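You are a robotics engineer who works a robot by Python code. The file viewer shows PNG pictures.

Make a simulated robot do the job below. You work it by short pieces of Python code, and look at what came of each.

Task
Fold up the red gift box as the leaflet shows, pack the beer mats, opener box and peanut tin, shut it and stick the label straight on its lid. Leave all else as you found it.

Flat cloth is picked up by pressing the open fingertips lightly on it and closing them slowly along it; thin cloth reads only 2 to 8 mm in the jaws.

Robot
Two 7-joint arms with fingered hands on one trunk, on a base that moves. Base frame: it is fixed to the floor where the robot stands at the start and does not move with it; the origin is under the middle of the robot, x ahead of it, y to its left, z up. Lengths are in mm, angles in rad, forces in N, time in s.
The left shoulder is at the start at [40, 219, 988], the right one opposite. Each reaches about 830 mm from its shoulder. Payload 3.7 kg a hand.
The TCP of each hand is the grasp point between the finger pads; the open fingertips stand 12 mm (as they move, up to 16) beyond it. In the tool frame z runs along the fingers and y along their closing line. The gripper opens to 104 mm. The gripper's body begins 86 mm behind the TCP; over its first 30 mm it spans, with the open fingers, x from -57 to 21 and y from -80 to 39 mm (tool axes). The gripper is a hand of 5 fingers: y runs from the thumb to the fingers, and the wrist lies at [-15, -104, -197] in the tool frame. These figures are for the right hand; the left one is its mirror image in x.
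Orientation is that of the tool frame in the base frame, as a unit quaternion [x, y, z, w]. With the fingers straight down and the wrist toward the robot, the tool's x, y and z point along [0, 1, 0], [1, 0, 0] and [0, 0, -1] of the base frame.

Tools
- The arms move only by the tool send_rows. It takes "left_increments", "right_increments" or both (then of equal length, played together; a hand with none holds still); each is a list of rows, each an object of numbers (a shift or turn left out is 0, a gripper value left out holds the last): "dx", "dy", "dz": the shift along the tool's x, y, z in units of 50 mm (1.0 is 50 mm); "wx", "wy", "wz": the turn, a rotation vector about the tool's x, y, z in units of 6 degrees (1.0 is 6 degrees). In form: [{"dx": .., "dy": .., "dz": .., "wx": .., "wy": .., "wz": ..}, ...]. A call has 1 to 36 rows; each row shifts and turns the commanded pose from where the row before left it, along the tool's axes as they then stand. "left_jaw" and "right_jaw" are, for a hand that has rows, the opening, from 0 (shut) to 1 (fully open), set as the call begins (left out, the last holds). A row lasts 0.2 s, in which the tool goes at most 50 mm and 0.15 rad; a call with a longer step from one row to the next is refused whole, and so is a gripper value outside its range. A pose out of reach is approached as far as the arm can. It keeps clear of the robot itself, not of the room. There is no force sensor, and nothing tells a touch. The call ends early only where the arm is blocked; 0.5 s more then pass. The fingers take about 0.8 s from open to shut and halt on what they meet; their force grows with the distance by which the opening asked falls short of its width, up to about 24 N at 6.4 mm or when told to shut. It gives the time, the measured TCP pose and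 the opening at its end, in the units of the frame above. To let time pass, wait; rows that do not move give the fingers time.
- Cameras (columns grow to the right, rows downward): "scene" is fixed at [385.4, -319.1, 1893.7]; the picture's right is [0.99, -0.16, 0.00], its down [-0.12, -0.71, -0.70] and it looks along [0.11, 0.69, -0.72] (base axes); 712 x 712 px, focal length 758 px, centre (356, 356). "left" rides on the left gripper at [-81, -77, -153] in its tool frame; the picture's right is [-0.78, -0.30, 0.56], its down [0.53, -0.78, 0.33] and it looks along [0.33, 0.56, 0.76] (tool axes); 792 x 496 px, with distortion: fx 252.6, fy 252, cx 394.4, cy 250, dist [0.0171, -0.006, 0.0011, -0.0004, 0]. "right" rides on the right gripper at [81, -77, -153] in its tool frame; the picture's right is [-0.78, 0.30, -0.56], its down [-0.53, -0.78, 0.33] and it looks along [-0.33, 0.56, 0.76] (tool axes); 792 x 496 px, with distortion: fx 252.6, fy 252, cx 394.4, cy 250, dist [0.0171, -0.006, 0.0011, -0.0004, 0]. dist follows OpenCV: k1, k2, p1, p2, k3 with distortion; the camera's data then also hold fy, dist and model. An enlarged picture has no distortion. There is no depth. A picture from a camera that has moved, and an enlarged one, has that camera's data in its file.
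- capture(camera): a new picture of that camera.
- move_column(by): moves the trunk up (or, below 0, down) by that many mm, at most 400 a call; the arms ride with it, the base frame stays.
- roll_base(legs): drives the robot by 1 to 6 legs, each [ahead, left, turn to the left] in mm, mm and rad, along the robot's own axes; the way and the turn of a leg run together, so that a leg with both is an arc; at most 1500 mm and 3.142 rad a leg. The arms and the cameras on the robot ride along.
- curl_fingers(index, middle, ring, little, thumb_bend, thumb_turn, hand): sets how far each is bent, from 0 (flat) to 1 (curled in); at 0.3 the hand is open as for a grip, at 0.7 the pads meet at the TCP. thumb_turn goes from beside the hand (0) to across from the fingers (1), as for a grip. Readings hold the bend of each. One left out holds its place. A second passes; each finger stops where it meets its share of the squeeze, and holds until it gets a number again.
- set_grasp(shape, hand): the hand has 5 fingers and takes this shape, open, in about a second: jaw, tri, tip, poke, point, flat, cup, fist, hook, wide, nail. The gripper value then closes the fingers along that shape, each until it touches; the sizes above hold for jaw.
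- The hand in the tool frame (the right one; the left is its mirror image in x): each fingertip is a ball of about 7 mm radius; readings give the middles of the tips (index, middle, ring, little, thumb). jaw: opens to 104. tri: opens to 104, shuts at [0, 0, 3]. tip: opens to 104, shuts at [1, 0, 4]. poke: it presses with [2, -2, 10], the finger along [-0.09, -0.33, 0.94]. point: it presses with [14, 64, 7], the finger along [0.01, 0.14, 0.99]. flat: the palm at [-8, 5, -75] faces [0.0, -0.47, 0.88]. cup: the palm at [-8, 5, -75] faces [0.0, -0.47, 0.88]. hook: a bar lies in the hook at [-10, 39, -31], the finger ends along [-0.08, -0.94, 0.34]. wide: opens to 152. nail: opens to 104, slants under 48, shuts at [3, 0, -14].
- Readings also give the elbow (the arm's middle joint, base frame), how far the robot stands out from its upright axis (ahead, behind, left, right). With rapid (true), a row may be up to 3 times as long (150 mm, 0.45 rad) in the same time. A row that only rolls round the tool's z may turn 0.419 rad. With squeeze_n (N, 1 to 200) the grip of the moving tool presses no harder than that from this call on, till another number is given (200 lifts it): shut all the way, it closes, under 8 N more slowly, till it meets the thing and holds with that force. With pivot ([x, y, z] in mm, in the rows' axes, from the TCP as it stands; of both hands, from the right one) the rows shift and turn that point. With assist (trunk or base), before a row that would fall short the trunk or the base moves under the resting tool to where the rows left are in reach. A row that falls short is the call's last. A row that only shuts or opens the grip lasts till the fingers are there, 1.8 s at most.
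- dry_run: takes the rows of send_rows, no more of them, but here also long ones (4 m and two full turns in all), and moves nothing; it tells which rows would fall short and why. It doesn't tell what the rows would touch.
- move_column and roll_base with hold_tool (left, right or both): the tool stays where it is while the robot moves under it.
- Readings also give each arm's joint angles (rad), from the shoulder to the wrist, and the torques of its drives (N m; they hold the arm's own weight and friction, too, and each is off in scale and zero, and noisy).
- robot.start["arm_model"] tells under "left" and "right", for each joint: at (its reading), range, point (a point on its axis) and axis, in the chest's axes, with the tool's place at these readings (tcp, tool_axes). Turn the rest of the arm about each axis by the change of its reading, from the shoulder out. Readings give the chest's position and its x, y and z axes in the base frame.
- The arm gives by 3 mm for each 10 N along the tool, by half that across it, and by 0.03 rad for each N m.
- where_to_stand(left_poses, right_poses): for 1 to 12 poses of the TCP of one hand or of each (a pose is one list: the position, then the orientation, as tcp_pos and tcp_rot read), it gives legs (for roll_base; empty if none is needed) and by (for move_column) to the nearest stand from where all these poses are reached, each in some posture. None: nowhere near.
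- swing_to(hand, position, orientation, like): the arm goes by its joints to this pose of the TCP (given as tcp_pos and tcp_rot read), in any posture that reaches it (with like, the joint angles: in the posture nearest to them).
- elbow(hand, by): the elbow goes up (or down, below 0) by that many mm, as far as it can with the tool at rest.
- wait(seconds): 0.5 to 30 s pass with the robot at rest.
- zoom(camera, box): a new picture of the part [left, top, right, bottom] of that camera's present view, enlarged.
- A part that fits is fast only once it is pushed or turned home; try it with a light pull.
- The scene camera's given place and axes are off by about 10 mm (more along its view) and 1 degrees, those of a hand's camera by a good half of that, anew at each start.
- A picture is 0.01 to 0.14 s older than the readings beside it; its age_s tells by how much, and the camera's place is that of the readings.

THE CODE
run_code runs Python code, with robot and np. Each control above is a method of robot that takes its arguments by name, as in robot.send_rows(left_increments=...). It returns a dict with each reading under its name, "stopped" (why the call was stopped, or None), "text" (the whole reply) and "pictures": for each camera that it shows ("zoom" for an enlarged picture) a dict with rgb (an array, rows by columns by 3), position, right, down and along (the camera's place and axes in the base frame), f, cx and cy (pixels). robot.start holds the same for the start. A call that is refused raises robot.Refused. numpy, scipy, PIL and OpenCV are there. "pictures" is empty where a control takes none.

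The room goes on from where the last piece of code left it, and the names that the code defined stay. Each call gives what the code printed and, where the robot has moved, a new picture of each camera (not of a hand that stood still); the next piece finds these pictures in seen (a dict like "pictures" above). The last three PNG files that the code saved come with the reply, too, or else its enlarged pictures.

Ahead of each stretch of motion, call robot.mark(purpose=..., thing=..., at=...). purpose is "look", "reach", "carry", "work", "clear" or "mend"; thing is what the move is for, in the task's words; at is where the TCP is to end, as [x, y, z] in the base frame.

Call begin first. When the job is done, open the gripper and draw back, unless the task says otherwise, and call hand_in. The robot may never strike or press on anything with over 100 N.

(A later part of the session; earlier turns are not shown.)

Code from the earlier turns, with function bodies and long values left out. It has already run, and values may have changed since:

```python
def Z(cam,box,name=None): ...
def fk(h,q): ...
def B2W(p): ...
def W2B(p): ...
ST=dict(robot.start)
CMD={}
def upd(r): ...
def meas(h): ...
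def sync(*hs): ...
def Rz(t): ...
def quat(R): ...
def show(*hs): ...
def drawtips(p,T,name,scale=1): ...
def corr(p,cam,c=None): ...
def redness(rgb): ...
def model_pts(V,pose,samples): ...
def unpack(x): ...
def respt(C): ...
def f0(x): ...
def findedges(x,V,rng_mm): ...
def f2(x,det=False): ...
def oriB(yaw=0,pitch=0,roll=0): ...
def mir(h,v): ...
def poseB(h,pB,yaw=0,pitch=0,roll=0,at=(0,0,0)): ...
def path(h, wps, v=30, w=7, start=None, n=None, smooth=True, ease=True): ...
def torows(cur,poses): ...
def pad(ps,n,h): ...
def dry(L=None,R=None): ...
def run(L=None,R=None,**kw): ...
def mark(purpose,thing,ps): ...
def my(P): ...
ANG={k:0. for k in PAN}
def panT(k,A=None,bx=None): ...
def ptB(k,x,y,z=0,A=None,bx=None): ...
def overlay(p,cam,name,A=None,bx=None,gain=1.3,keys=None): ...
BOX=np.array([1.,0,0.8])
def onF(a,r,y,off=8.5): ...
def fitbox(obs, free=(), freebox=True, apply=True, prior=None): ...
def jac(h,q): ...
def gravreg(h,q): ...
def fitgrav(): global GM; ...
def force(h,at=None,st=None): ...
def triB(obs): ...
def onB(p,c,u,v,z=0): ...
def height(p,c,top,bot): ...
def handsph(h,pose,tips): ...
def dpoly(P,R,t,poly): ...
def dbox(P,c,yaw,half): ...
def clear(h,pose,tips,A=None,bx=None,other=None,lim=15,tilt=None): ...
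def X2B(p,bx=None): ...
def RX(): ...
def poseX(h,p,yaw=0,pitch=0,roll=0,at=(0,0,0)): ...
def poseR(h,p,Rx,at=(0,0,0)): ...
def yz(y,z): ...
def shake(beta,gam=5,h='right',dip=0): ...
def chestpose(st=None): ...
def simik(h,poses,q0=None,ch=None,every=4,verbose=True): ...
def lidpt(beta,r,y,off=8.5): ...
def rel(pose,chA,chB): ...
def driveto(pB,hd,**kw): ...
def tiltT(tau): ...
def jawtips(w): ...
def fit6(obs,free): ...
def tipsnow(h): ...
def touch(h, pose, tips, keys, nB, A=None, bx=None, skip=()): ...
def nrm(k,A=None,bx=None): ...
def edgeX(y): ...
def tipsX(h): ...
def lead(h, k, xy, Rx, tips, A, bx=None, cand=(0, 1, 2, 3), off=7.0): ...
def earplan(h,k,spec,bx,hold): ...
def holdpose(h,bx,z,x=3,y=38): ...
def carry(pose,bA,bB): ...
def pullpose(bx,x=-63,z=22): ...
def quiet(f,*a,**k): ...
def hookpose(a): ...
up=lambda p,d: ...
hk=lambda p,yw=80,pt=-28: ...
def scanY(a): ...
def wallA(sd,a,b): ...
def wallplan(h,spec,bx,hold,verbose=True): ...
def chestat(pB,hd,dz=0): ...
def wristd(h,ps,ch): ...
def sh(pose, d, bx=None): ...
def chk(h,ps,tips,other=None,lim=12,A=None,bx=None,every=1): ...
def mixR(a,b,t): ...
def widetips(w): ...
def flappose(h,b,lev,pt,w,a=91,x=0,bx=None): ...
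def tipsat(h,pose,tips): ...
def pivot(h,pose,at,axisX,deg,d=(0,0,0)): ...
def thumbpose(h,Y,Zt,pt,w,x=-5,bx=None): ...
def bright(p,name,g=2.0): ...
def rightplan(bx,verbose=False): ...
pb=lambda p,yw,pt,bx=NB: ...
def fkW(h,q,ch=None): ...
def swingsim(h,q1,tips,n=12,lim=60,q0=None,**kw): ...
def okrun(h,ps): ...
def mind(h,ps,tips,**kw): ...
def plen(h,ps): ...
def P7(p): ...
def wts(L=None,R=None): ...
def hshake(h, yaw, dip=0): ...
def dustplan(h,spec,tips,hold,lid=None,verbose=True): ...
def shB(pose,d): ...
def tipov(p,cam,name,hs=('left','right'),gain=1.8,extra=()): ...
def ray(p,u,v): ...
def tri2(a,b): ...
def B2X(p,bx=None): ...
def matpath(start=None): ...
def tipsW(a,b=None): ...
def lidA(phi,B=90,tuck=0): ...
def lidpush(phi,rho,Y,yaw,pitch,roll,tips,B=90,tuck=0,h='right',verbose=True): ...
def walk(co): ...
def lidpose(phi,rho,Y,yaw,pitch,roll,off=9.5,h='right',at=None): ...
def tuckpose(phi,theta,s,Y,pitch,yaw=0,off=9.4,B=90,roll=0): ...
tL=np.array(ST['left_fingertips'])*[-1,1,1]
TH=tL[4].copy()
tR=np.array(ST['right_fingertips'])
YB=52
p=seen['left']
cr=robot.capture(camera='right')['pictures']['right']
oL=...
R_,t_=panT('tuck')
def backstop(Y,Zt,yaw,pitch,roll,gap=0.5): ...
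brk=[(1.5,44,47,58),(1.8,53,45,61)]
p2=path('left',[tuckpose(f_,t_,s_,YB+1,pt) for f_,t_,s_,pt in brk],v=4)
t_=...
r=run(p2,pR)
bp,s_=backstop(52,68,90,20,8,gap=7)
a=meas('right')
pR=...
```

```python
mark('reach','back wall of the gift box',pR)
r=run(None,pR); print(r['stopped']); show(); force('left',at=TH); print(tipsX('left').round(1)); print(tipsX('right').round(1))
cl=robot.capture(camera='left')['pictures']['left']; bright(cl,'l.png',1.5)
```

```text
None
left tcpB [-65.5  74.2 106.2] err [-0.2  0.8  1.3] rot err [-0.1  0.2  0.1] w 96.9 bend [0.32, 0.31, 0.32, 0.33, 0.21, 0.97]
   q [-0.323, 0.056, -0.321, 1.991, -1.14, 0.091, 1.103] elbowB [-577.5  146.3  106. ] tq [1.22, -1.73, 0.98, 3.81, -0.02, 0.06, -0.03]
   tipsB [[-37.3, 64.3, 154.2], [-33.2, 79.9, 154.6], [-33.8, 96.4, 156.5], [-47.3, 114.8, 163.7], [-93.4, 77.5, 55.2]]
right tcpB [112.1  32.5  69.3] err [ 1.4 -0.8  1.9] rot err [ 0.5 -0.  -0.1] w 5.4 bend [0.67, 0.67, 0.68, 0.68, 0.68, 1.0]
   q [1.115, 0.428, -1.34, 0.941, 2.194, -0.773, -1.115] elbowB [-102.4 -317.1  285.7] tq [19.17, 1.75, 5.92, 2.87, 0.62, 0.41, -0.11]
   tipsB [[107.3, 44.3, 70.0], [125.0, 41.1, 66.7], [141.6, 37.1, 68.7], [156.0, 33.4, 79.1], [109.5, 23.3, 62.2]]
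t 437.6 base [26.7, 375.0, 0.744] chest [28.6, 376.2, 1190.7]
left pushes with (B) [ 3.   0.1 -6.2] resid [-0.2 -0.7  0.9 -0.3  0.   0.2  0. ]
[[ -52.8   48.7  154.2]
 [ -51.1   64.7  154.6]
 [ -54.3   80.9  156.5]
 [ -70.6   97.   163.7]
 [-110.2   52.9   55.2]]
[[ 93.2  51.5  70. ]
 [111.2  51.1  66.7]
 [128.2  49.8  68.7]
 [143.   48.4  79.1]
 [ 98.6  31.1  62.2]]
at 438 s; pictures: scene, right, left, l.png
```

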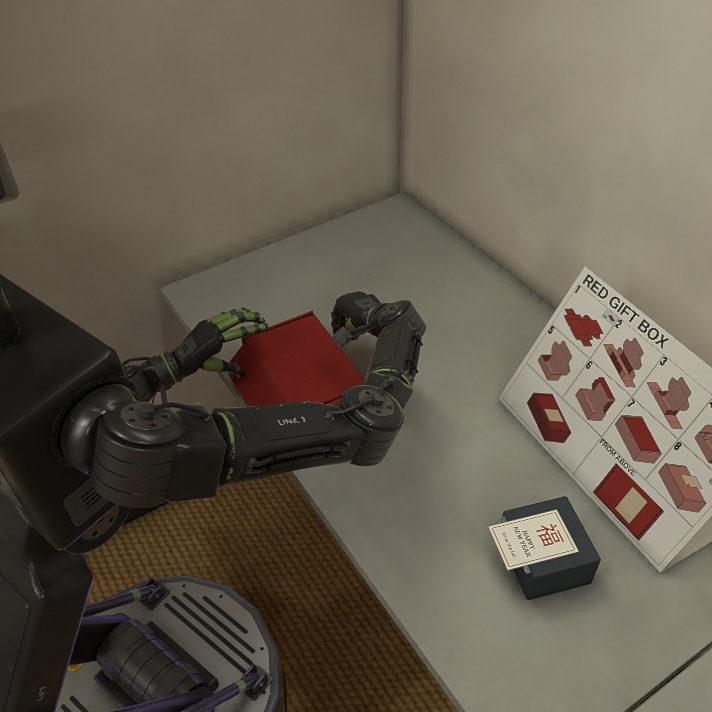

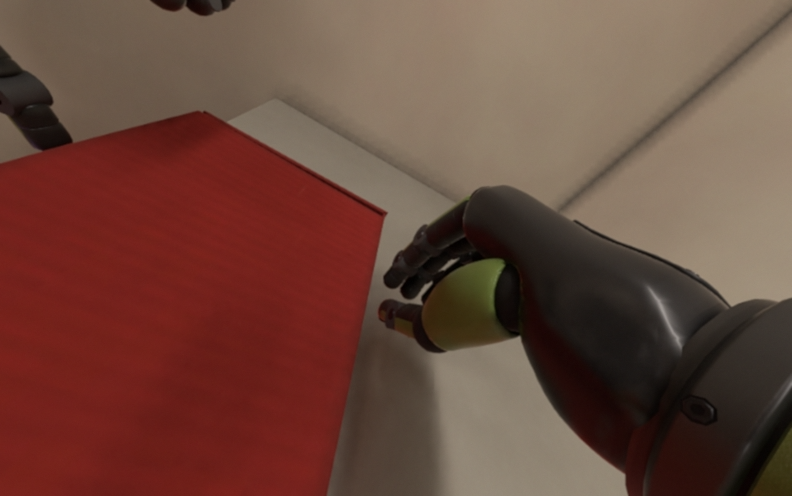

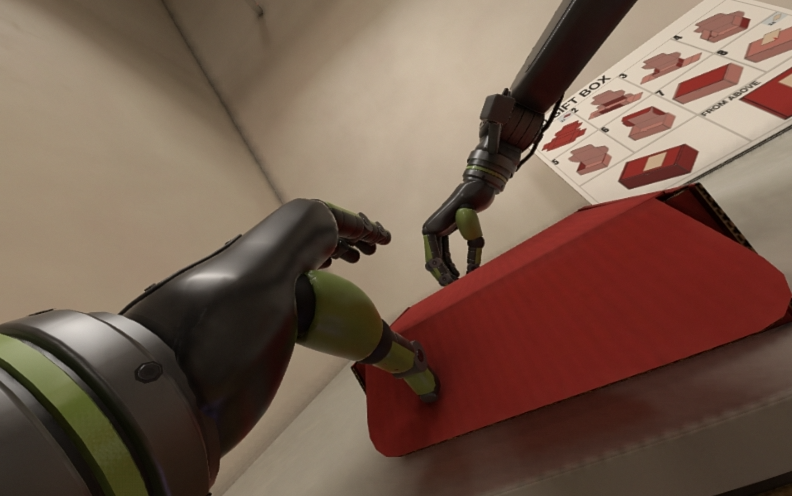

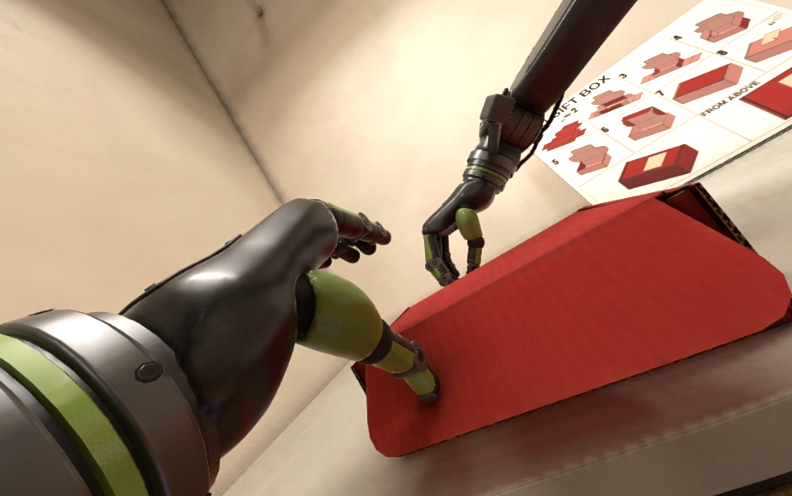

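```python
pl_,pr_=seen['left'],seen['right']
zl=Z('left',[340,170,792,470],'z1.png'); bright(zl,'z1.png',1.7)
zr=Z('right',[170,90,450,340],'z2.png'); bright(zr,'z2.png',1.7)
zs=Z('scene',[200,285,380,425],'z3.png'); bright(zs,'z3.png',1.7)
```

```text
at 438 s; pictures: z1.png, z2.png, z3.png
```

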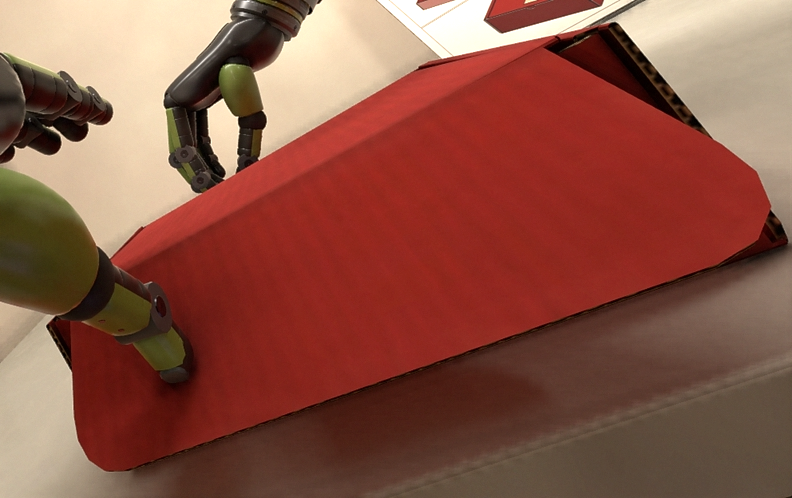

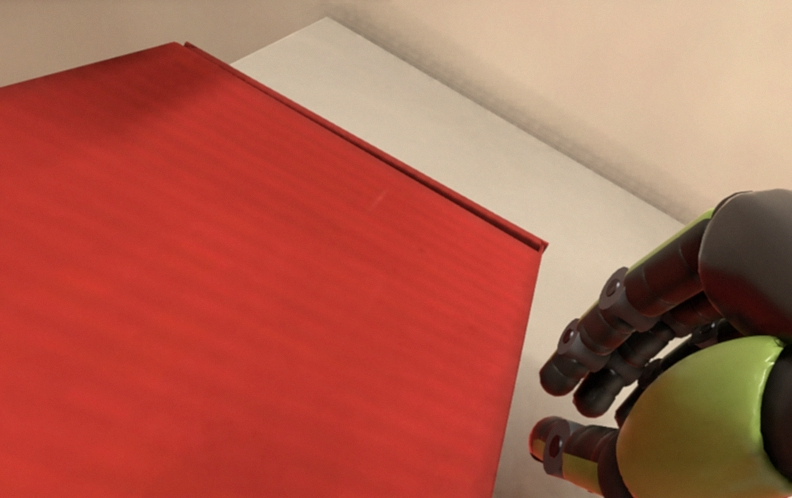

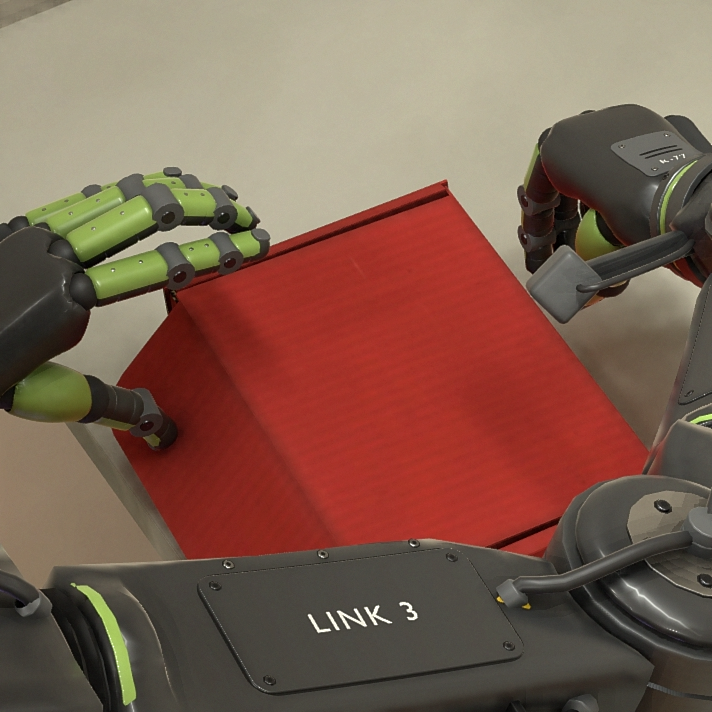

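```python
oL=[(zl,'left','tuck',(373,82,-1.4),(129,470)),(zl,'left','tuck',(373,-82,-1.4),(718,263)),(zl,'left','tuck',(351,-104,-1.4),(757,172)),(zl,'left','tuck',(351,104,-1.4),(78,442)),(zl,'left','sR',(-77.7,-198,-1.4),(618,23)),(zl,'left','sR',(-77.7,-119.5,-1.4),(788,243)),(zl,'left','sL',(-77.7,198,-1.4),(47,325)),(zl,'left','tuck',(303,-104,-1.4),(543,47))]
oR=[(zr,'right','sL',(77.7,198,-1.4),(548,243)),(zr,'right','lid',(153,109,-1.4),(541,254)),(zr,'right','lid',(302.5,109,-1.4),(174,42))]
ANG.update(lid=88,tuck=38)
fitbox(oL,free=['lid','tuck'],apply=False); fitbox(oR,free=['lid'],apply=False,prior=0.1); fitbox(oL+oR,free=['lid','tuck','B'],apply=True)
R_,t_=panT('tuck'); print('thumb on tuck',(W2B(tipsW('left')[4])-t_)@R_)
print(tipsX('right').round(1)); print(tipsX('left').round(1))
```

```text
box [ 7.3  6.4 -8.1] {'lid': np.float64(89.8), 'tuck': np.float64(42.3)} res [ 0.5  4.3  3.5  2.3 -5.8 -4.4  0.3 -5.8 -1.   0.3  2.3  0.4 -0.4  1.5  2.   3.6]
box [ 5.   7.5 -9. ] {'lid': np.float64(88.6)} res [-0.2 -0.2  0.2  0.2  0.   0. ]
box [ 7.9  6.4 -8.4] {'lid': np.float64(86.8), 'tuck': np.float64(46.0), 'B': np.float64(92.1)} res [ 0.3  4.5  3.2  3.3 -5.6 -4.1 -0.4 -5.9 -1.5  0.6  1.8  0.7 -0.1  1.   1.9  1.9  1.5  0.7 -0.6 -0.2 -1.9  0.8]
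thumb on tuck [344.7  55.5  -6.3]
[[ 92.7  52.1  70. ]
 [110.7  51.5  66.7]
 [127.7  50.   68.7]
 [142.5  48.5  79.1]
 [ 97.9  31.7  62.2]]
[[ -53.3   50.7  154.2]
 [ -51.5   66.7  154.6]
 [ -54.5   82.9  156.5]
 [ -70.6   99.1  163.7]
 [-110.7   55.5   55.2]]
at 438 s; pictures: none, as the robot has not moved
```

```python
BOX[:]=[7.0,7.2,-8.7]; ANG.update(B=90,lid=88.5,tuck=45)
YB=53
SC=[(2.3,55,43,61,3.5),(4,65,41,61,3.5),(7,75,39,60,4),(12,84,38,59,4.5)]
wp=[tuckpose(f_,t_,s_,YB,pt,off=o_) for f_,t_,s_,pt,o_ in SC]
cur=CMD['left']
def thumbX(pose): return B2X(W2B(pose[0]+pose[1]@mir('left',TH)))
print(thumbX(cur).round(1),[thumbX(w_).round(1) for w_ in wp])
pL=[cur]*3+path('left',wp,v=3.5)
pR=path('right',[sh(CMD['right'],(-9,0,-1.5))],v=4,n=3,ease=False)
print(len(pL),okrun('left',pL)[0]); simik('left',pL,every=3)
mark('work','tuck flap of the lid',pL)
r=run(pL,pR); print(r['stopped']); show(); force('left',at=TH); force('right',at=tR[0]); print(tipsX('left').round(1)); print(tipsX('right').round(1))
```

```text
[-108.6   54.4   53.4] [array([-102.2,   53. ,   51.8]), array([-96.1,  53. ,  54.2]), array([-90.7,  53. ,  61.5]), array([-86.3,  53. ,  74.2])]
15 True
   0 [-0.32, 0.05, -0.31, 1.98, -1.14, 0.11, 1.1] e0.0 elb [-576.  142.  103.] wr [-283.  123.  109.]
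   3 [-0.32, 0.04, -0.31, 1.98, -1.14, 0.11, 1.09] e0.0 elb [-575.  140.  103.] wr [-282.  122.  108.]
   6 [-0.29, 0.04, -0.32, 1.96, -1.14, 0.09, 1.1] e0.0 elb [-565.  141.  100.] wr [-273.  119.  109.]
   9 [-0.23, 0.13, -0.41, 1.97, -1.11, -0.04, 1.13] e0.0 elb [-554.  171.   98.] wr [-266.  118.  119.]
   12 [-0.17, 0.21, -0.49, 2.0, -1.04, -0.15, 1.13] e0.0 elb [-541.  199.   99.] wr [-261.  117.  131.]
   14 [-0.14, 0.24, -0.52, 2.01, -1.0, -0.21, 1.12] e0.0 elb [-535.  212.  100.] wr [-260.  117.  137.]
None
left tcpB [-43.2  68.3 125.3] err [-1.5 -0.1  0.5] rot err [-0.1 -0.  -0.2] w 98.8 bend [0.32, 0.31, 0.32, 0.33, 0.17, 0.97]
   q [-0.141, 0.253, -0.532, 2.012, -1.049, -0.209, 1.166] elbowB [-537.2  216.2  103. ] tq [4.88, -1.21, 2.17, 6.05, -0.2, 0.54, 0.08]
   tipsB [[-13.6, 58.2, 172.4], [-9.4, 73.7, 172.7], [-9.9, 90.2, 174.8], [-23.2, 108.6, 182.5], [-77.7, 74.0, 71.4]]
right tcpB [105.1  33.9  67.9] err [ 3.3 -0.7  2. ] rot err [ 0.3 -0.2 -0.2] w 4.9 bend [0.67, 0.67, 0.68, 0.68, 0.68, 1.0]
   q [1.107, 0.45, -1.349, 0.998, 2.176, -0.738, -1.086] elbowB [-103.1 -325.2  280.1] tq [17.74, -0.22, 4.98, 4.71, 0.95, -0.36, 0.05]
   tipsB [[100.3, 45.7, 68.6], [118.1, 42.4, 65.3], [134.7, 38.4, 67.4], [149.0, 34.7, 77.8], [102.5, 24.7, 60.8]]
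t 441.0 base [26.8, 375.0, 0.744] chest [30.4, 377.4, 1192.1]
left pushes with (B) [ 4.5 -0.7 -1.5] resid [-0.6 -0.4  0.8 -0.2 -0.   0.2  0. ]
right pushes with (B) [-3.9 -0.   0.5] resid [ 1.   0.3 -0.7  0.9 -0.2  0.1 -0. ]
[[-28.1  47.3 172.4]
 [-26.3  63.3 172.7]
 [-29.3  79.5 174.8]
 [-45.2  95.6 182.5]
 [-93.8  53.2  71.4]]
[[ 86.4  52.1  68.6]
 [104.5  51.6  65.3]
 [121.5  50.2  67.4]
 [136.2  48.7  77.8]
 [ 91.8  31.7  60.8]]
at 441 s; pictures: scene, right, left
```

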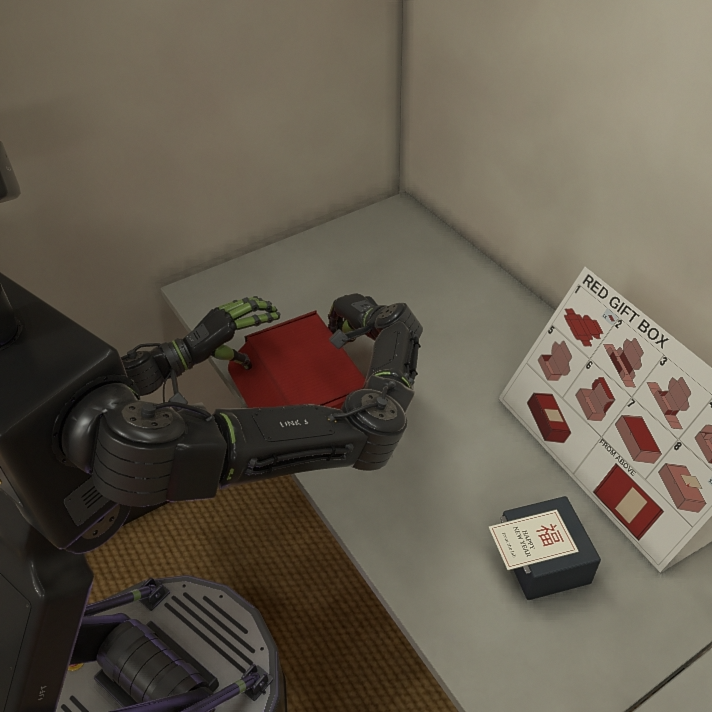

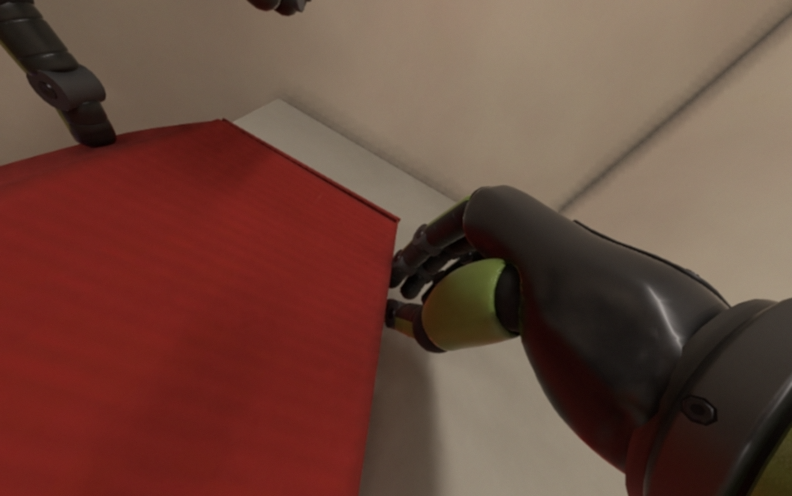

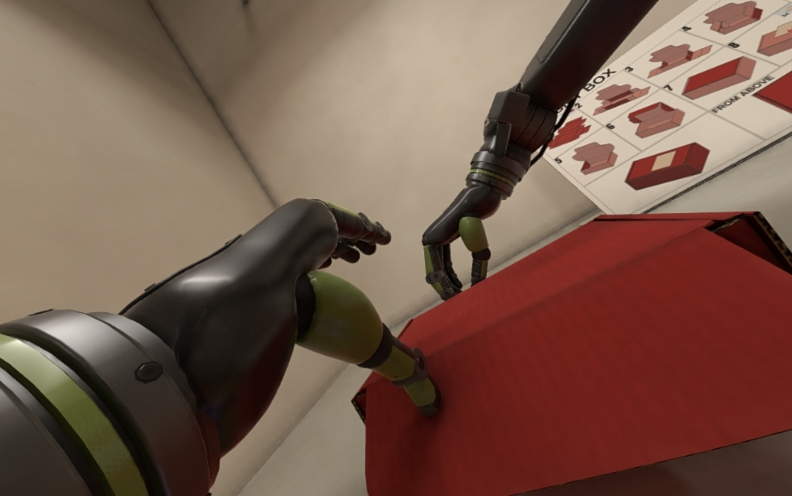

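```python
zl=Z('left',[330,170,792,496],'z1.png'); bright(zl,'z1.png',1.7)
zr=Z('right',[40,80,450,340],'z2.png'); bright(zr,'z2.png',1.7)
zs=Z('scene',[200,285,380,425],'z3.png'); bright(zs,'z3.png',1.7)
```

```text
at 441 s; pictures: z1.png, z2.png, z3.png
```

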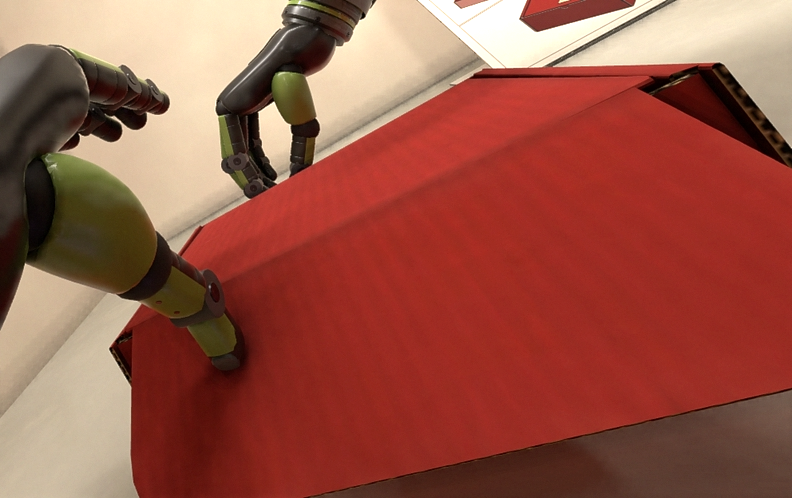

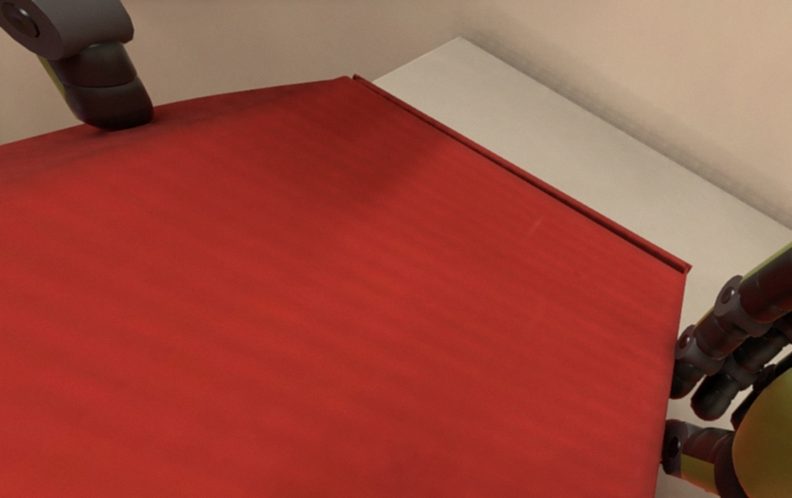

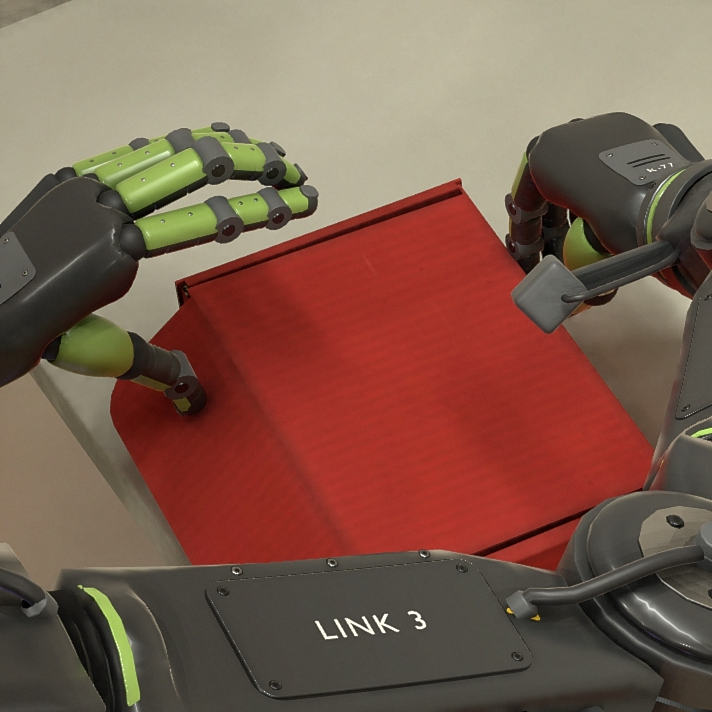

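```python
ANG.update(lid=89,tuck=32,B=90)
oR=[(zr,'right','sL',(77.7,198,-1.4),(692,266)),(zr,'right','lid',(153,109,-1.4),(686,275)),(zr,'right','lid',(302.5,109,-1.4),(343,76))]
fitbox(oR,free=['lid'],apply=False,prior=0.05)
oS=[(zs,'scene','sL',(-77.7,198,-1.4),(176,282)),(zs,'scene','sL',(77.7,198,-1.4),(459,179)),(zs,'scene','lid',(302.5,109,-1.4),(186,288)),(zs,'scene','tuck',(373,82,-1.4),(111,424)),(zs,'scene','lid',(250,-109,-1.4),(471,556))]
fitbox(oS[:4],free=['lid','tuck'],apply=False,prior=0.02)
oL=[(zl,'left','sR',(-77.7,-198,-1.4),(722,63)),(zl,'left','sL',(-77.7,198,-1.4),(109,349)),(zl,'left','sL',(77.7,198,-1.4),(200,225)),(zl,'left','sR',(77.7,-198,-1.4),(480,69)),(zl,'left','tuck',(303,-104,-1.4),(636,87))]
fitbox(oL,free=['lid'],apply=False)
for u,v in [(109,349),(722,63),(200,225),(480,69)]: print(B2X(onB(zl,'left',u,v,79)).round(1))
print('thumb tool',ST['left_fingertips'][4], 'TH',TH)
print(tri2((zl,'left',200,225),(zr,'right',692,266)), B2X(tri2((zl,'left',200,225),(zr,'right',692,266))[0]))
print(B2X(tri2((zl,'left',109,349),(zs,'scene',176,282))[0]), B2X(tri2((zr,'right',692,266),(zs,'scene',459,179))[0]))
```

```text
box [14.2  5.6 -8.8] {'lid': np.float64(88.4)} res [-0.5 -0.6  0.2  0.7  0.1  0. ]
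box [  8.4   4.3 -10.1] {'lid': np.float64(88.2), 'tuck': np.float64(38.8)} res [-1.5  0.1  0.1  0.1  1.5 -0.2 -0.   0.1]
box [12.5  3.7 -9.7] {'lid': np.float64(88.9)} res [-1.  -0.4  1.5 -1.6 -2.7  2.9  3.  -0.3 -0.3  0.3]
[-70.7 121.2  79. ]
[ -74.8 -121.9   79. ]
[ 94.2 116.5  79. ]
[  89.6 -125.2   79. ]
thumb tool [0.3, -64.2, -2.2] TH [  0.2 -58.2   1.3]
(array([107.1, 105.7,  81.9]), array([-0.1, -1.1, -2. ])) [ 84.  112.5  81.9]
[-71.7 119.9  79.2] [ 83.  114.6  81.6]
at 441 s; pictures: none, as the robot has not moved
```

```python
BOX[:]=[11.7,3.6,-10.0]
for u,v in [(686,275),(671,385),(657,495)]: print('hinge',B2X(onB(zr,'right',u,v,79)).round(1))
for u,v in [(343,76),(140,130),(0,180)]: print('crease R',B2X(onB(zr,'right',u,v,82)).round(1))
for u,v in [(636,87),(430,185),(240,277)]: print('crease L',B2X(onB(zl,'left',u,v,81)).round(1))
print(tipsX('right').round(1)); print(tipsX('left').round(1))
tipov(zr,'right','o2.png',gain=1.5); 
ANG.update(lid=88.5,tuck=33)
overlay(zl,'left','o1.png',keys=['F','sR','pR','lid','tuck','sL','pL'],gain=1.6)
```

```text
hinge [ 75.6 114.6  79. ]
hinge [76.  43.2 79. ]
hinge [76.5  1.  79. ]
crease R [-75.3 112.6  82. ]
crease R [-77.3  37.6  82. ]
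crease R [-75.2   6.8  82. ]
crease L [ -71.1 -105.5   81. ]
crease L [-71.  -41.2  81. ]
crease L [-72.5  43.4  81. ]
[[ 80.   56.8  68.6]
 [ 98.   56.7  65.3]
 [115.1  55.6  67.4]
 [129.8  54.5  77.8]
 [ 85.8  36.5  60.8]]
[[ -34.4   49.3  172.4]
 [ -32.9   65.4  172.7]
 [ -36.3   81.5  174.8]
 [ -52.6   97.3  182.5]
 [-100.2   53.8   71.4]]
at 441 s; pictures: o2.png, o1.png
```

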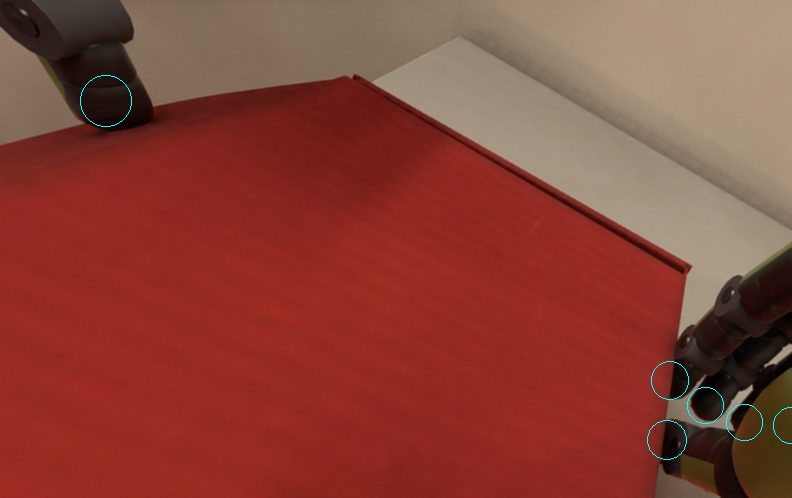

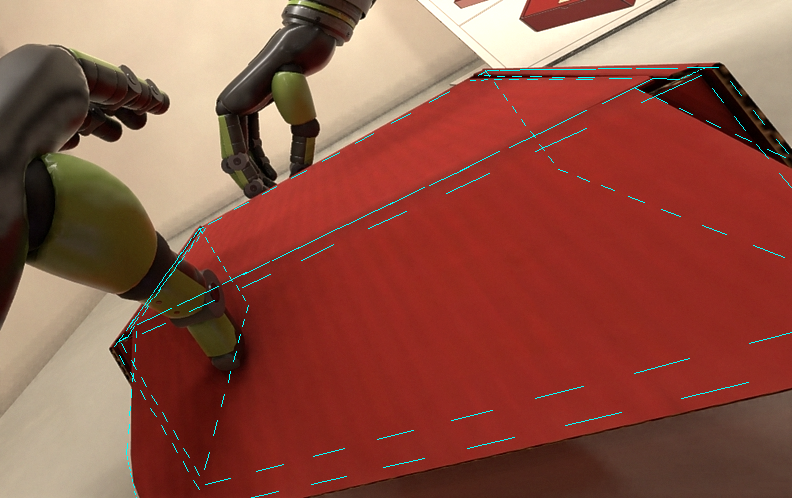

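```python
BOX[:]=[12.0,3.6,-9.8]
TH=np.array([0.0,-63.5,-2.0])
print(thumbX(CMD['left']).round(1), tipsX('left')[4].round(1))
SC=[(1.2,28,40,57,4.5),(1.2,31,50,55,4.5),(1.8,46,49,54,3.5),(2.8,60,47,54,3)]
wp=[tuckpose(f_,t_,s_,YB+1,pt,off=o_) for f_,t_,s_,pt,o_ in SC]
print([thumbX(w_).round(1) for w_ in wp])
pL=path('left',wp,v=5.5)
print(len(pL),okrun('left',pL)[0])
mark('work','tuck flap of the lid',pL)
r=run(pL,None); print(r['stopped']); show(); force('left',at=TH); force('right',at=tR[0]); print(tipsX('left').round(1)); print(tipsX('right').round(1)); print(ST['left_fingertips'][4])
cr=robot.capture(camera='right')['pictures']['right']; bright(cr,'r.png',1.5)
```

```text
[-98.4  54.1  71.4] [-100.3   54.1   71.4]
[array([-111.2,   54. ,   67. ]), array([-119.1,   54. ,   60.1]), array([-111. ,   54. ,   50.9]), array([-101.3,   54. ,   47.3])]
10 True
None
left tcpB [-45.8  67.6 102. ] err [-5.5  0.1  4.5] rot err [ 0.3  1.  -0. ] w 96.7 bend [0.32, 0.31, 0.32, 0.33, 0.14, 0.98]
   q [-0.047, 0.375, -0.658, 2.011, -0.859, -0.367, 1.098] elbowB [-516.4  255.7  115.2] tq [2.13, 2.5, 1.51, -1.0, 0.32, -0.8, -0.2]
   tipsB [[-11.6, 56.0, 145.5], [-7.2, 71.4, 145.8], [-7.2, 87.9, 148.2], [-19.3, 106.3, 157.6], [-81.7, 75.4, 53.5]]
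right tcpB [104.4  34.5  67.8] err [ 2.6 -0.1  1.9] rot err [ 0.2 -0.3 -0.3] w 5.0 bend [0.68, 0.67, 0.68, 0.68, 0.68, 1.0]
   q [1.107, 0.447, -1.349, 0.991, 2.178, -0.74, -1.089] elbowB [-101.7 -324.7  284.9] tq [17.05, 0.26, 4.73, 4.9, 0.95, -0.62, 0.05]
   tipsB [[99.6, 46.3, 68.5], [117.4, 43.0, 65.2], [134.0, 39.0, 67.4], [148.3, 35.3, 77.8], [101.8, 25.3, 60.8]]
t 443.4 base [26.6, 375.0, 0.744] chest [27.4, 375.2, 1193.0]
left pushes with (B) [  9.5  -1.  -17.6] resid [ 0.1  0.1  0.3  0.   0.2 -0.   0. ]
right pushes with (B) [-4.9 -1.   0.4] resid [ 0.7  0.6 -0.7  1.1 -0.1  0.1 -0.1]
[[ -32.2   47.6  145.5]
 [ -30.4   63.6  145.8]
 [ -33.3   79.8  148.2]
 [ -48.4   95.9  157.6]
 [-104.5   54.8   53.5]]
[[ 79.1  57.   68.5]
 [ 97.1  56.8  65.2]
 [114.2  55.7  67.4]
 [128.9  54.5  77.8]
 [ 84.8  36.7  60.8]]
[1.5, -60.8, -0.1]
at 443 s; pictures: scene, left, r.png
```

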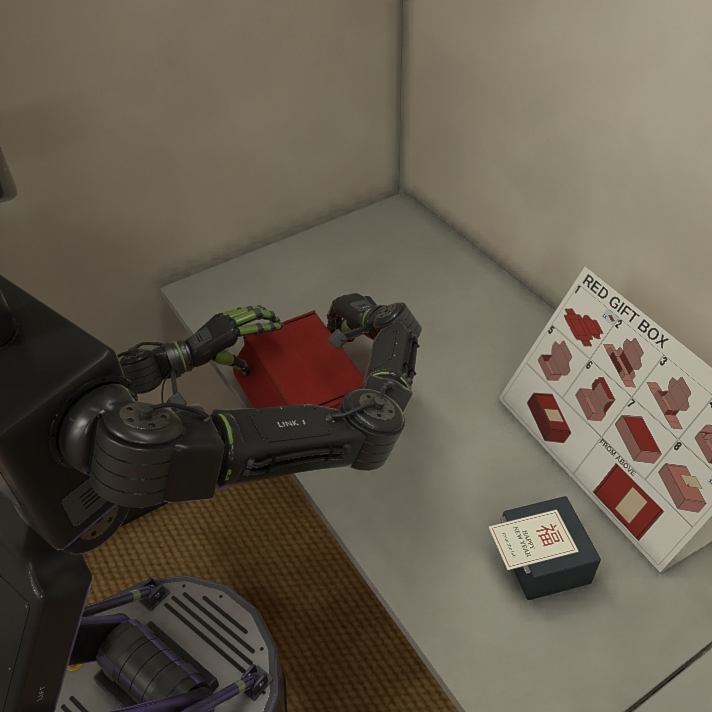

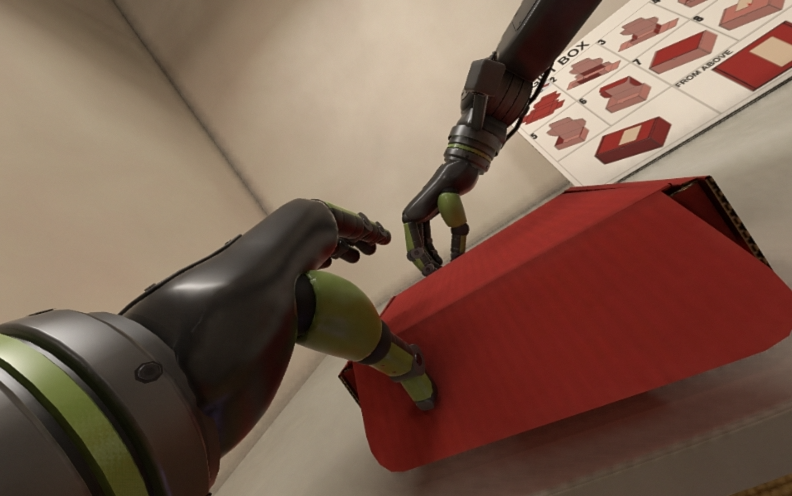

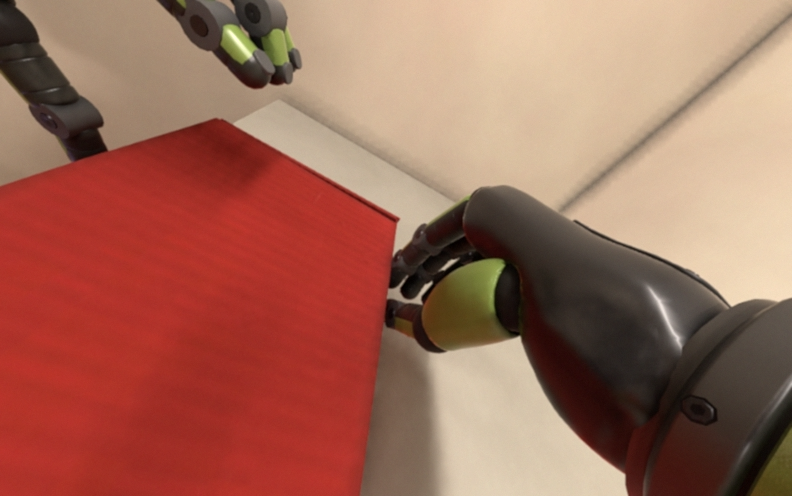

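```python
SC=[(2.3,52,41,54,4),(2.8,58,40,54,3),(4.3,67,38.5,54,2.5),(7.5,77,37,54,2.5)]
wp=[tuckpose(f_,t_,s_,YB+1,pt,off=o_) for f_,t_,s_,pt,o_ in SC]
print([thumbX(w_).round(1) for w_ in wp])
pL=path('left',wp,v=3)
print(len(pL),okrun('left',pL)[0])
mark('work','tuck flap of the lid',pL)
r=run(pL,None); print(r['stopped']); show(); force('left',at=TH); force('right',at=tR[0]); print(tipsX('left').round(1)); print(tipsX('right').round(1)); print(ST['left_fingertips'][4])
cr=robot.capture(camera='right')['pictures']['right']; bright(cr,'r.png',1.5)
```

```text
[array([-102.9,   54. ,   55.2]), array([-98.6,  54. ,  54.1]), array([-93.,  54.,  56.]), array([-87.5,  54. ,  63.6])]
11 True
None
left tcpB [-29.3  65.7 112.3] err [-2.6  0.6 -1.5] rot err [ 0.4  0.8 -0. ] w 124.8 bend [0.32, 0.31, 0.32, 0.33, 0.09, 0.97]
   q [0.016, 0.372, -0.681, 1.998, -0.806, -0.4, 1.068] elbowB [-499.8  257.3  111.2] tq [7.62, -1.49, 4.18, 6.07, -0.62, 0.94, 0.19]
   tipsB [[4.7, 54.0, 156.0], [9.1, 69.4, 156.2], [9.1, 85.9, 158.7], [-3.1, 104.3, 168.1], [-76.0, 74.6, 58.6]]
right tcpB [107.5  32.3  67. ] err [ 5.7 -2.4  1.1] rot err [ 0.3 -0.3 -0.5] w 4.9 bend [0.67, 0.67, 0.68, 0.68, 0.68, 1.0]
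   q [1.107, 0.452, -1.349, 0.997, 2.176, -0.737, -1.086] elbowB [-102.  -322.8  284.7] tq [16.23, -1.52, 4.41, 6.14, 1.23, -1.19, 0.08]
   tipsB [[102.8, 44.0, 67.7], [120.5, 40.7, 64.4], [137.1, 36.6, 66.6], [151.4, 32.9, 77.0], [104.9, 23.1, 59.9]]
t 446.1 base [26.8, 375.0, 0.742] chest [30.8, 377.6, 1192.0]
left pushes with (B) [ 9.7 -2.2 -1.4] resid [-1.2 -0.5  1.1 -0.2 -0.1  0.1  0.1]
right pushes with (B) [-7.7  0.4  0.4] resid [ 0.8  0.4 -0.5  1.1 -0.2  0.  -0.1]
[[-15.8  48.4 156. ]
 [-14.   64.4 156.2]
 [-16.9  80.6 158.7]
 [-32.   96.6 168.1]
 [-98.8  55.   58.6]]
[[ 82.6  55.3  67.7]
 [100.6  55.1  64.4]
 [117.7  53.8  66.6]
 [132.4  52.6  77. ]
 [ 88.2  35.   59.9]]
[0.6, -71.5, -5.9]
at 446 s; pictures: scene, right, left, r.png
```

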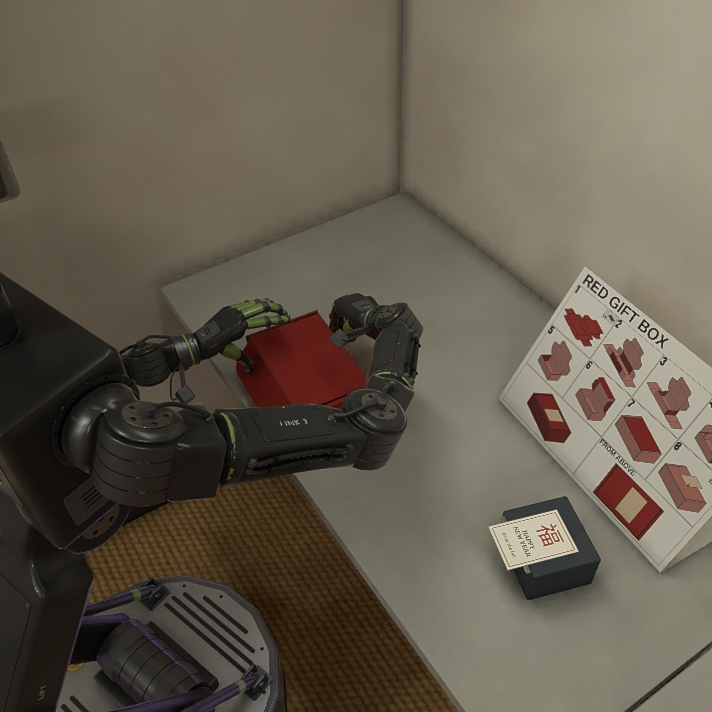

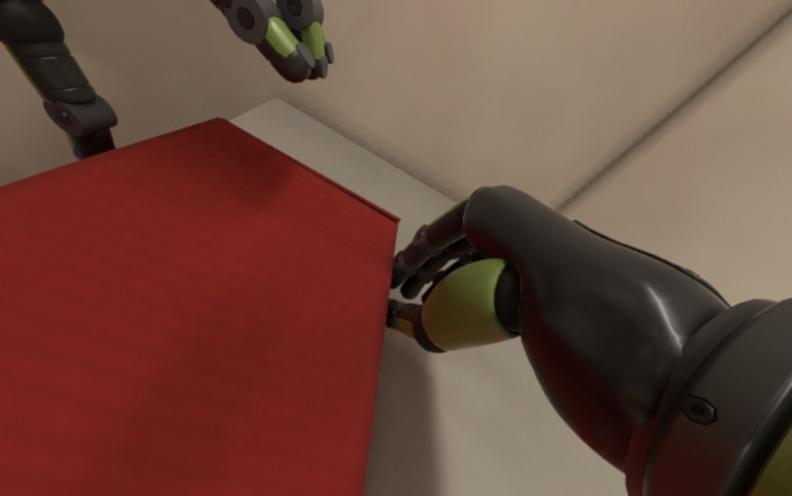

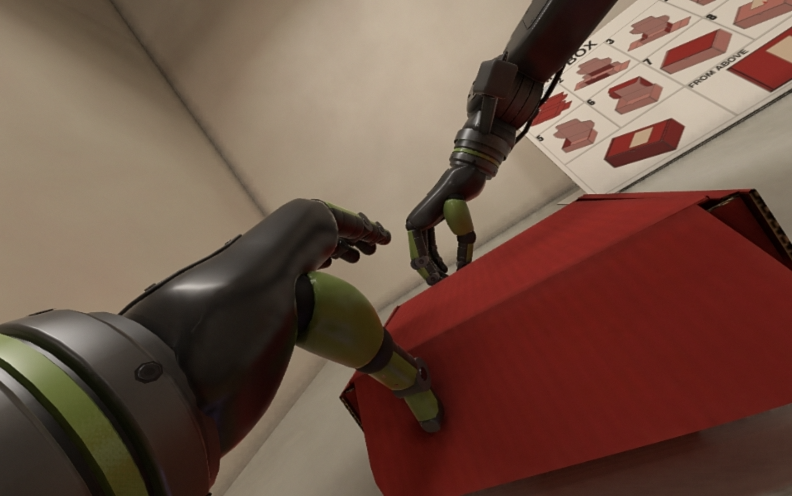

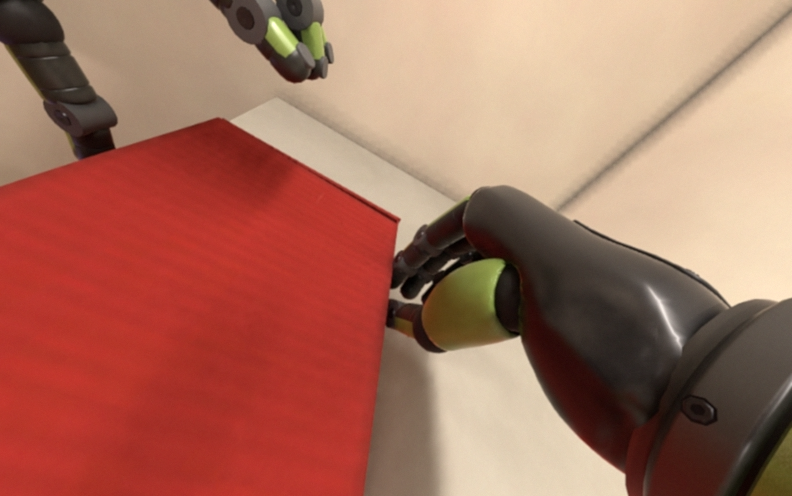

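```python
TH0=np.array([0.2,-59,1.0]); TH=TH0
wp=[(*tuckpose(1.5,40,42,YB+1,54,off=6),5),(*tuckpose(1.5,24,48,YB+1,53,off=7),6),(*tuckpose(12,20,54,YB+1,50,off=8),14),(*tuckpose(26,18,58,YB+1,46,off=8),18),(*tuckpose(40,16,60,YB+1,42,off=8),18)]
print([thumbX(w_[:2]).round(1) for w_ in wp])
pL=path('left',wp)
print(len(pL),okrun('left',pL)[0],wristd('left',pL,chestpose()).round(0)); simik('left',pL,every=3)
```

```text
[array([-110.1,   54. ,   60.4]), array([-120.5,   54. ,   69.9]), array([-124.8,   54. ,  109.4]), array([-114.7,   54. ,  159.4]), array([-90.1,  54. , 205.7])]
18 True [365. 363. 361. 358. 356. 353. 349. 341. 334. 322. 308. 295. 285. 277. 273. 273. 276. 279.]
   0 [-0.01, 0.36, -0.66, 2.0, -0.84, -0.37, 1.09] e0.0 elb [-503.  252.  110.] wr [-244.  118.  144.]
   3 [-0.06, 0.36, -0.63, 2.02, -0.87, -0.34, 1.1] e0.0 elb [-520.  251.  110.] wr [-258.  120.  140.]
   6 [-0.11, 0.38, -0.62, 2.06, -0.88, -0.34, 1.1] e0.0 elb [-533.  253.  113.] wr [-272.  123.  142.]
   9 [-0.04, 0.47, -0.7, 2.17, -0.73, -0.5, 1.02] e0.0 elb [-520.  283.  123.] wr [-278.  124.  171.]
   12 [0.15, 0.54, -0.78, 2.31, -0.45, -0.77, 0.88] e0.0 elb [-475.  312.  137.] wr [-272.  123.  232.]
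   15 [0.38, 0.5, -0.8, 2.35, -0.18, -1.02, 0.76] e0.0 elb [-409.  317.  152.] wr [-247.  118.  294.]
   17 [0.5, 0.46, -0.79, 2.33, -0.07, -1.13, 0.72] e0.0 elb [-375.  313.  162.] wr [-229.  115.  323.]
at 448 s; pictures: scene
```

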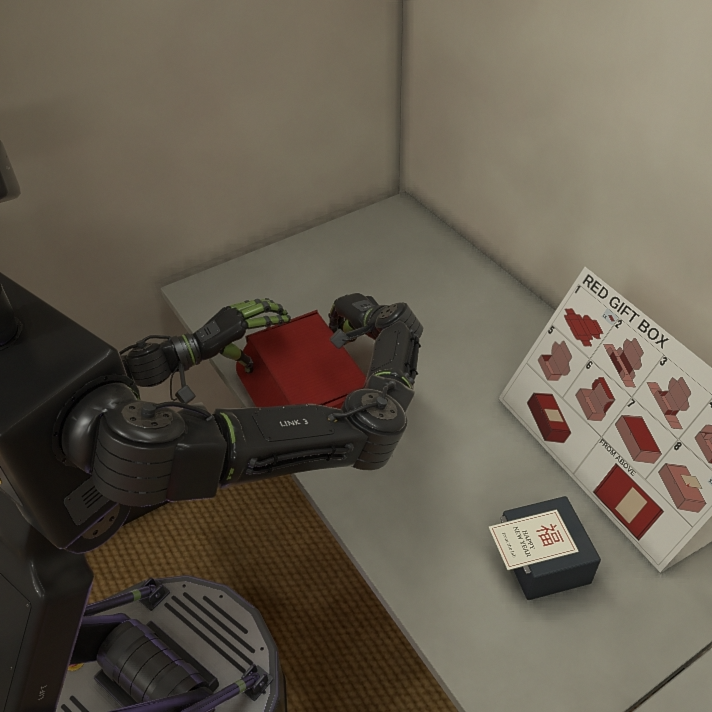

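```python
wp=wp[:3]+[(*tuckpose(28,18,58,YB+1,46,off=8),18)]
pL=path('left',wp)
mark('mend','tuck flap of the lid',pL)
r=run(pL,None); print(r['stopped']); show(); force('left',at=TH); force('right',at=tR[0]); print(tipsX('left').round(1)); print(tipsX('right').round(1)); print(ST['left_fingertips'][4])
cr=robot.capture(camera='right')['pictures']['right']; bright(cr,'r.png',1.5)
```

```text
None
left tcpB [-49.4  70.1 209.5] err [-0.2  0.9  0.3] rot err [ 0.2 -0.1  0.1] w 96.7 bend [0.32, 0.31, 0.32, 0.33, 0.11, 0.97]
   q [0.312, 0.529, -0.819, 2.347, -0.291, -0.941, 0.815] elbowB [-432.   320.8  148.6] tq [7.64, 1.76, 4.34, 5.05, -0.59, 0.81, 0.06]
   tipsB [[-10.3, 57.7, 248.4], [-5.9, 73.2, 248.4], [-5.7, 89.6, 251.2], [-16.6, 107.7, 262.4], [-87.2, 76.2, 166.3]]
right tcpB [104.1  34.6  66.7] err [ 2.3 -0.1  0.8] rot err [ 0.3 -0.1 -0.1] w 4.8 bend [0.67, 0.67, 0.68, 0.68, 0.68, 1.0]
   q [1.107, 0.454, -1.353, 1.007, 2.175, -0.737, -1.082] elbowB [-104.8 -326.9  282.7] tq [18.03, 1.47, 5.63, 2.65, 0.65, 0.23, -0.16]
   tipsB [[99.3, 46.3, 67.4], [117.0, 43.1, 64.1], [133.7, 39.1, 66.2], [148.0, 35.5, 76.5], [101.5, 25.3, 59.6]]
t 451.9 base [26.7, 375.0, 0.744] chest [30.7, 378.4, 1191.8]
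left pushes with (B) [-0.2  0.4 -0.2] resid [-0.4  0.1  0.6 -0.   0.1  0.   0. ]
right pushes with (B) [-0.5 -1.4 -0.3] resid [ 0.7  0.  -0.4  0.5 -0.  -0.  -0.1]
[[ -31.2   49.5  248.4]
 [ -29.5   65.5  248.4]
 [ -32.    81.7  251.2]
 [ -45.9   97.7  262.4]
 [-110.1   54.7  166.3]]
[[ 78.7  57.   67.4]
 [ 96.8  56.8  64.1]
 [113.8  55.7  66.2]
 [128.6  54.6  76.5]
 [ 84.5  36.7  59.6]]
[-0.5, -57.7, 2.4]
at 452 s; pictures: scene, right, left, r.png
```

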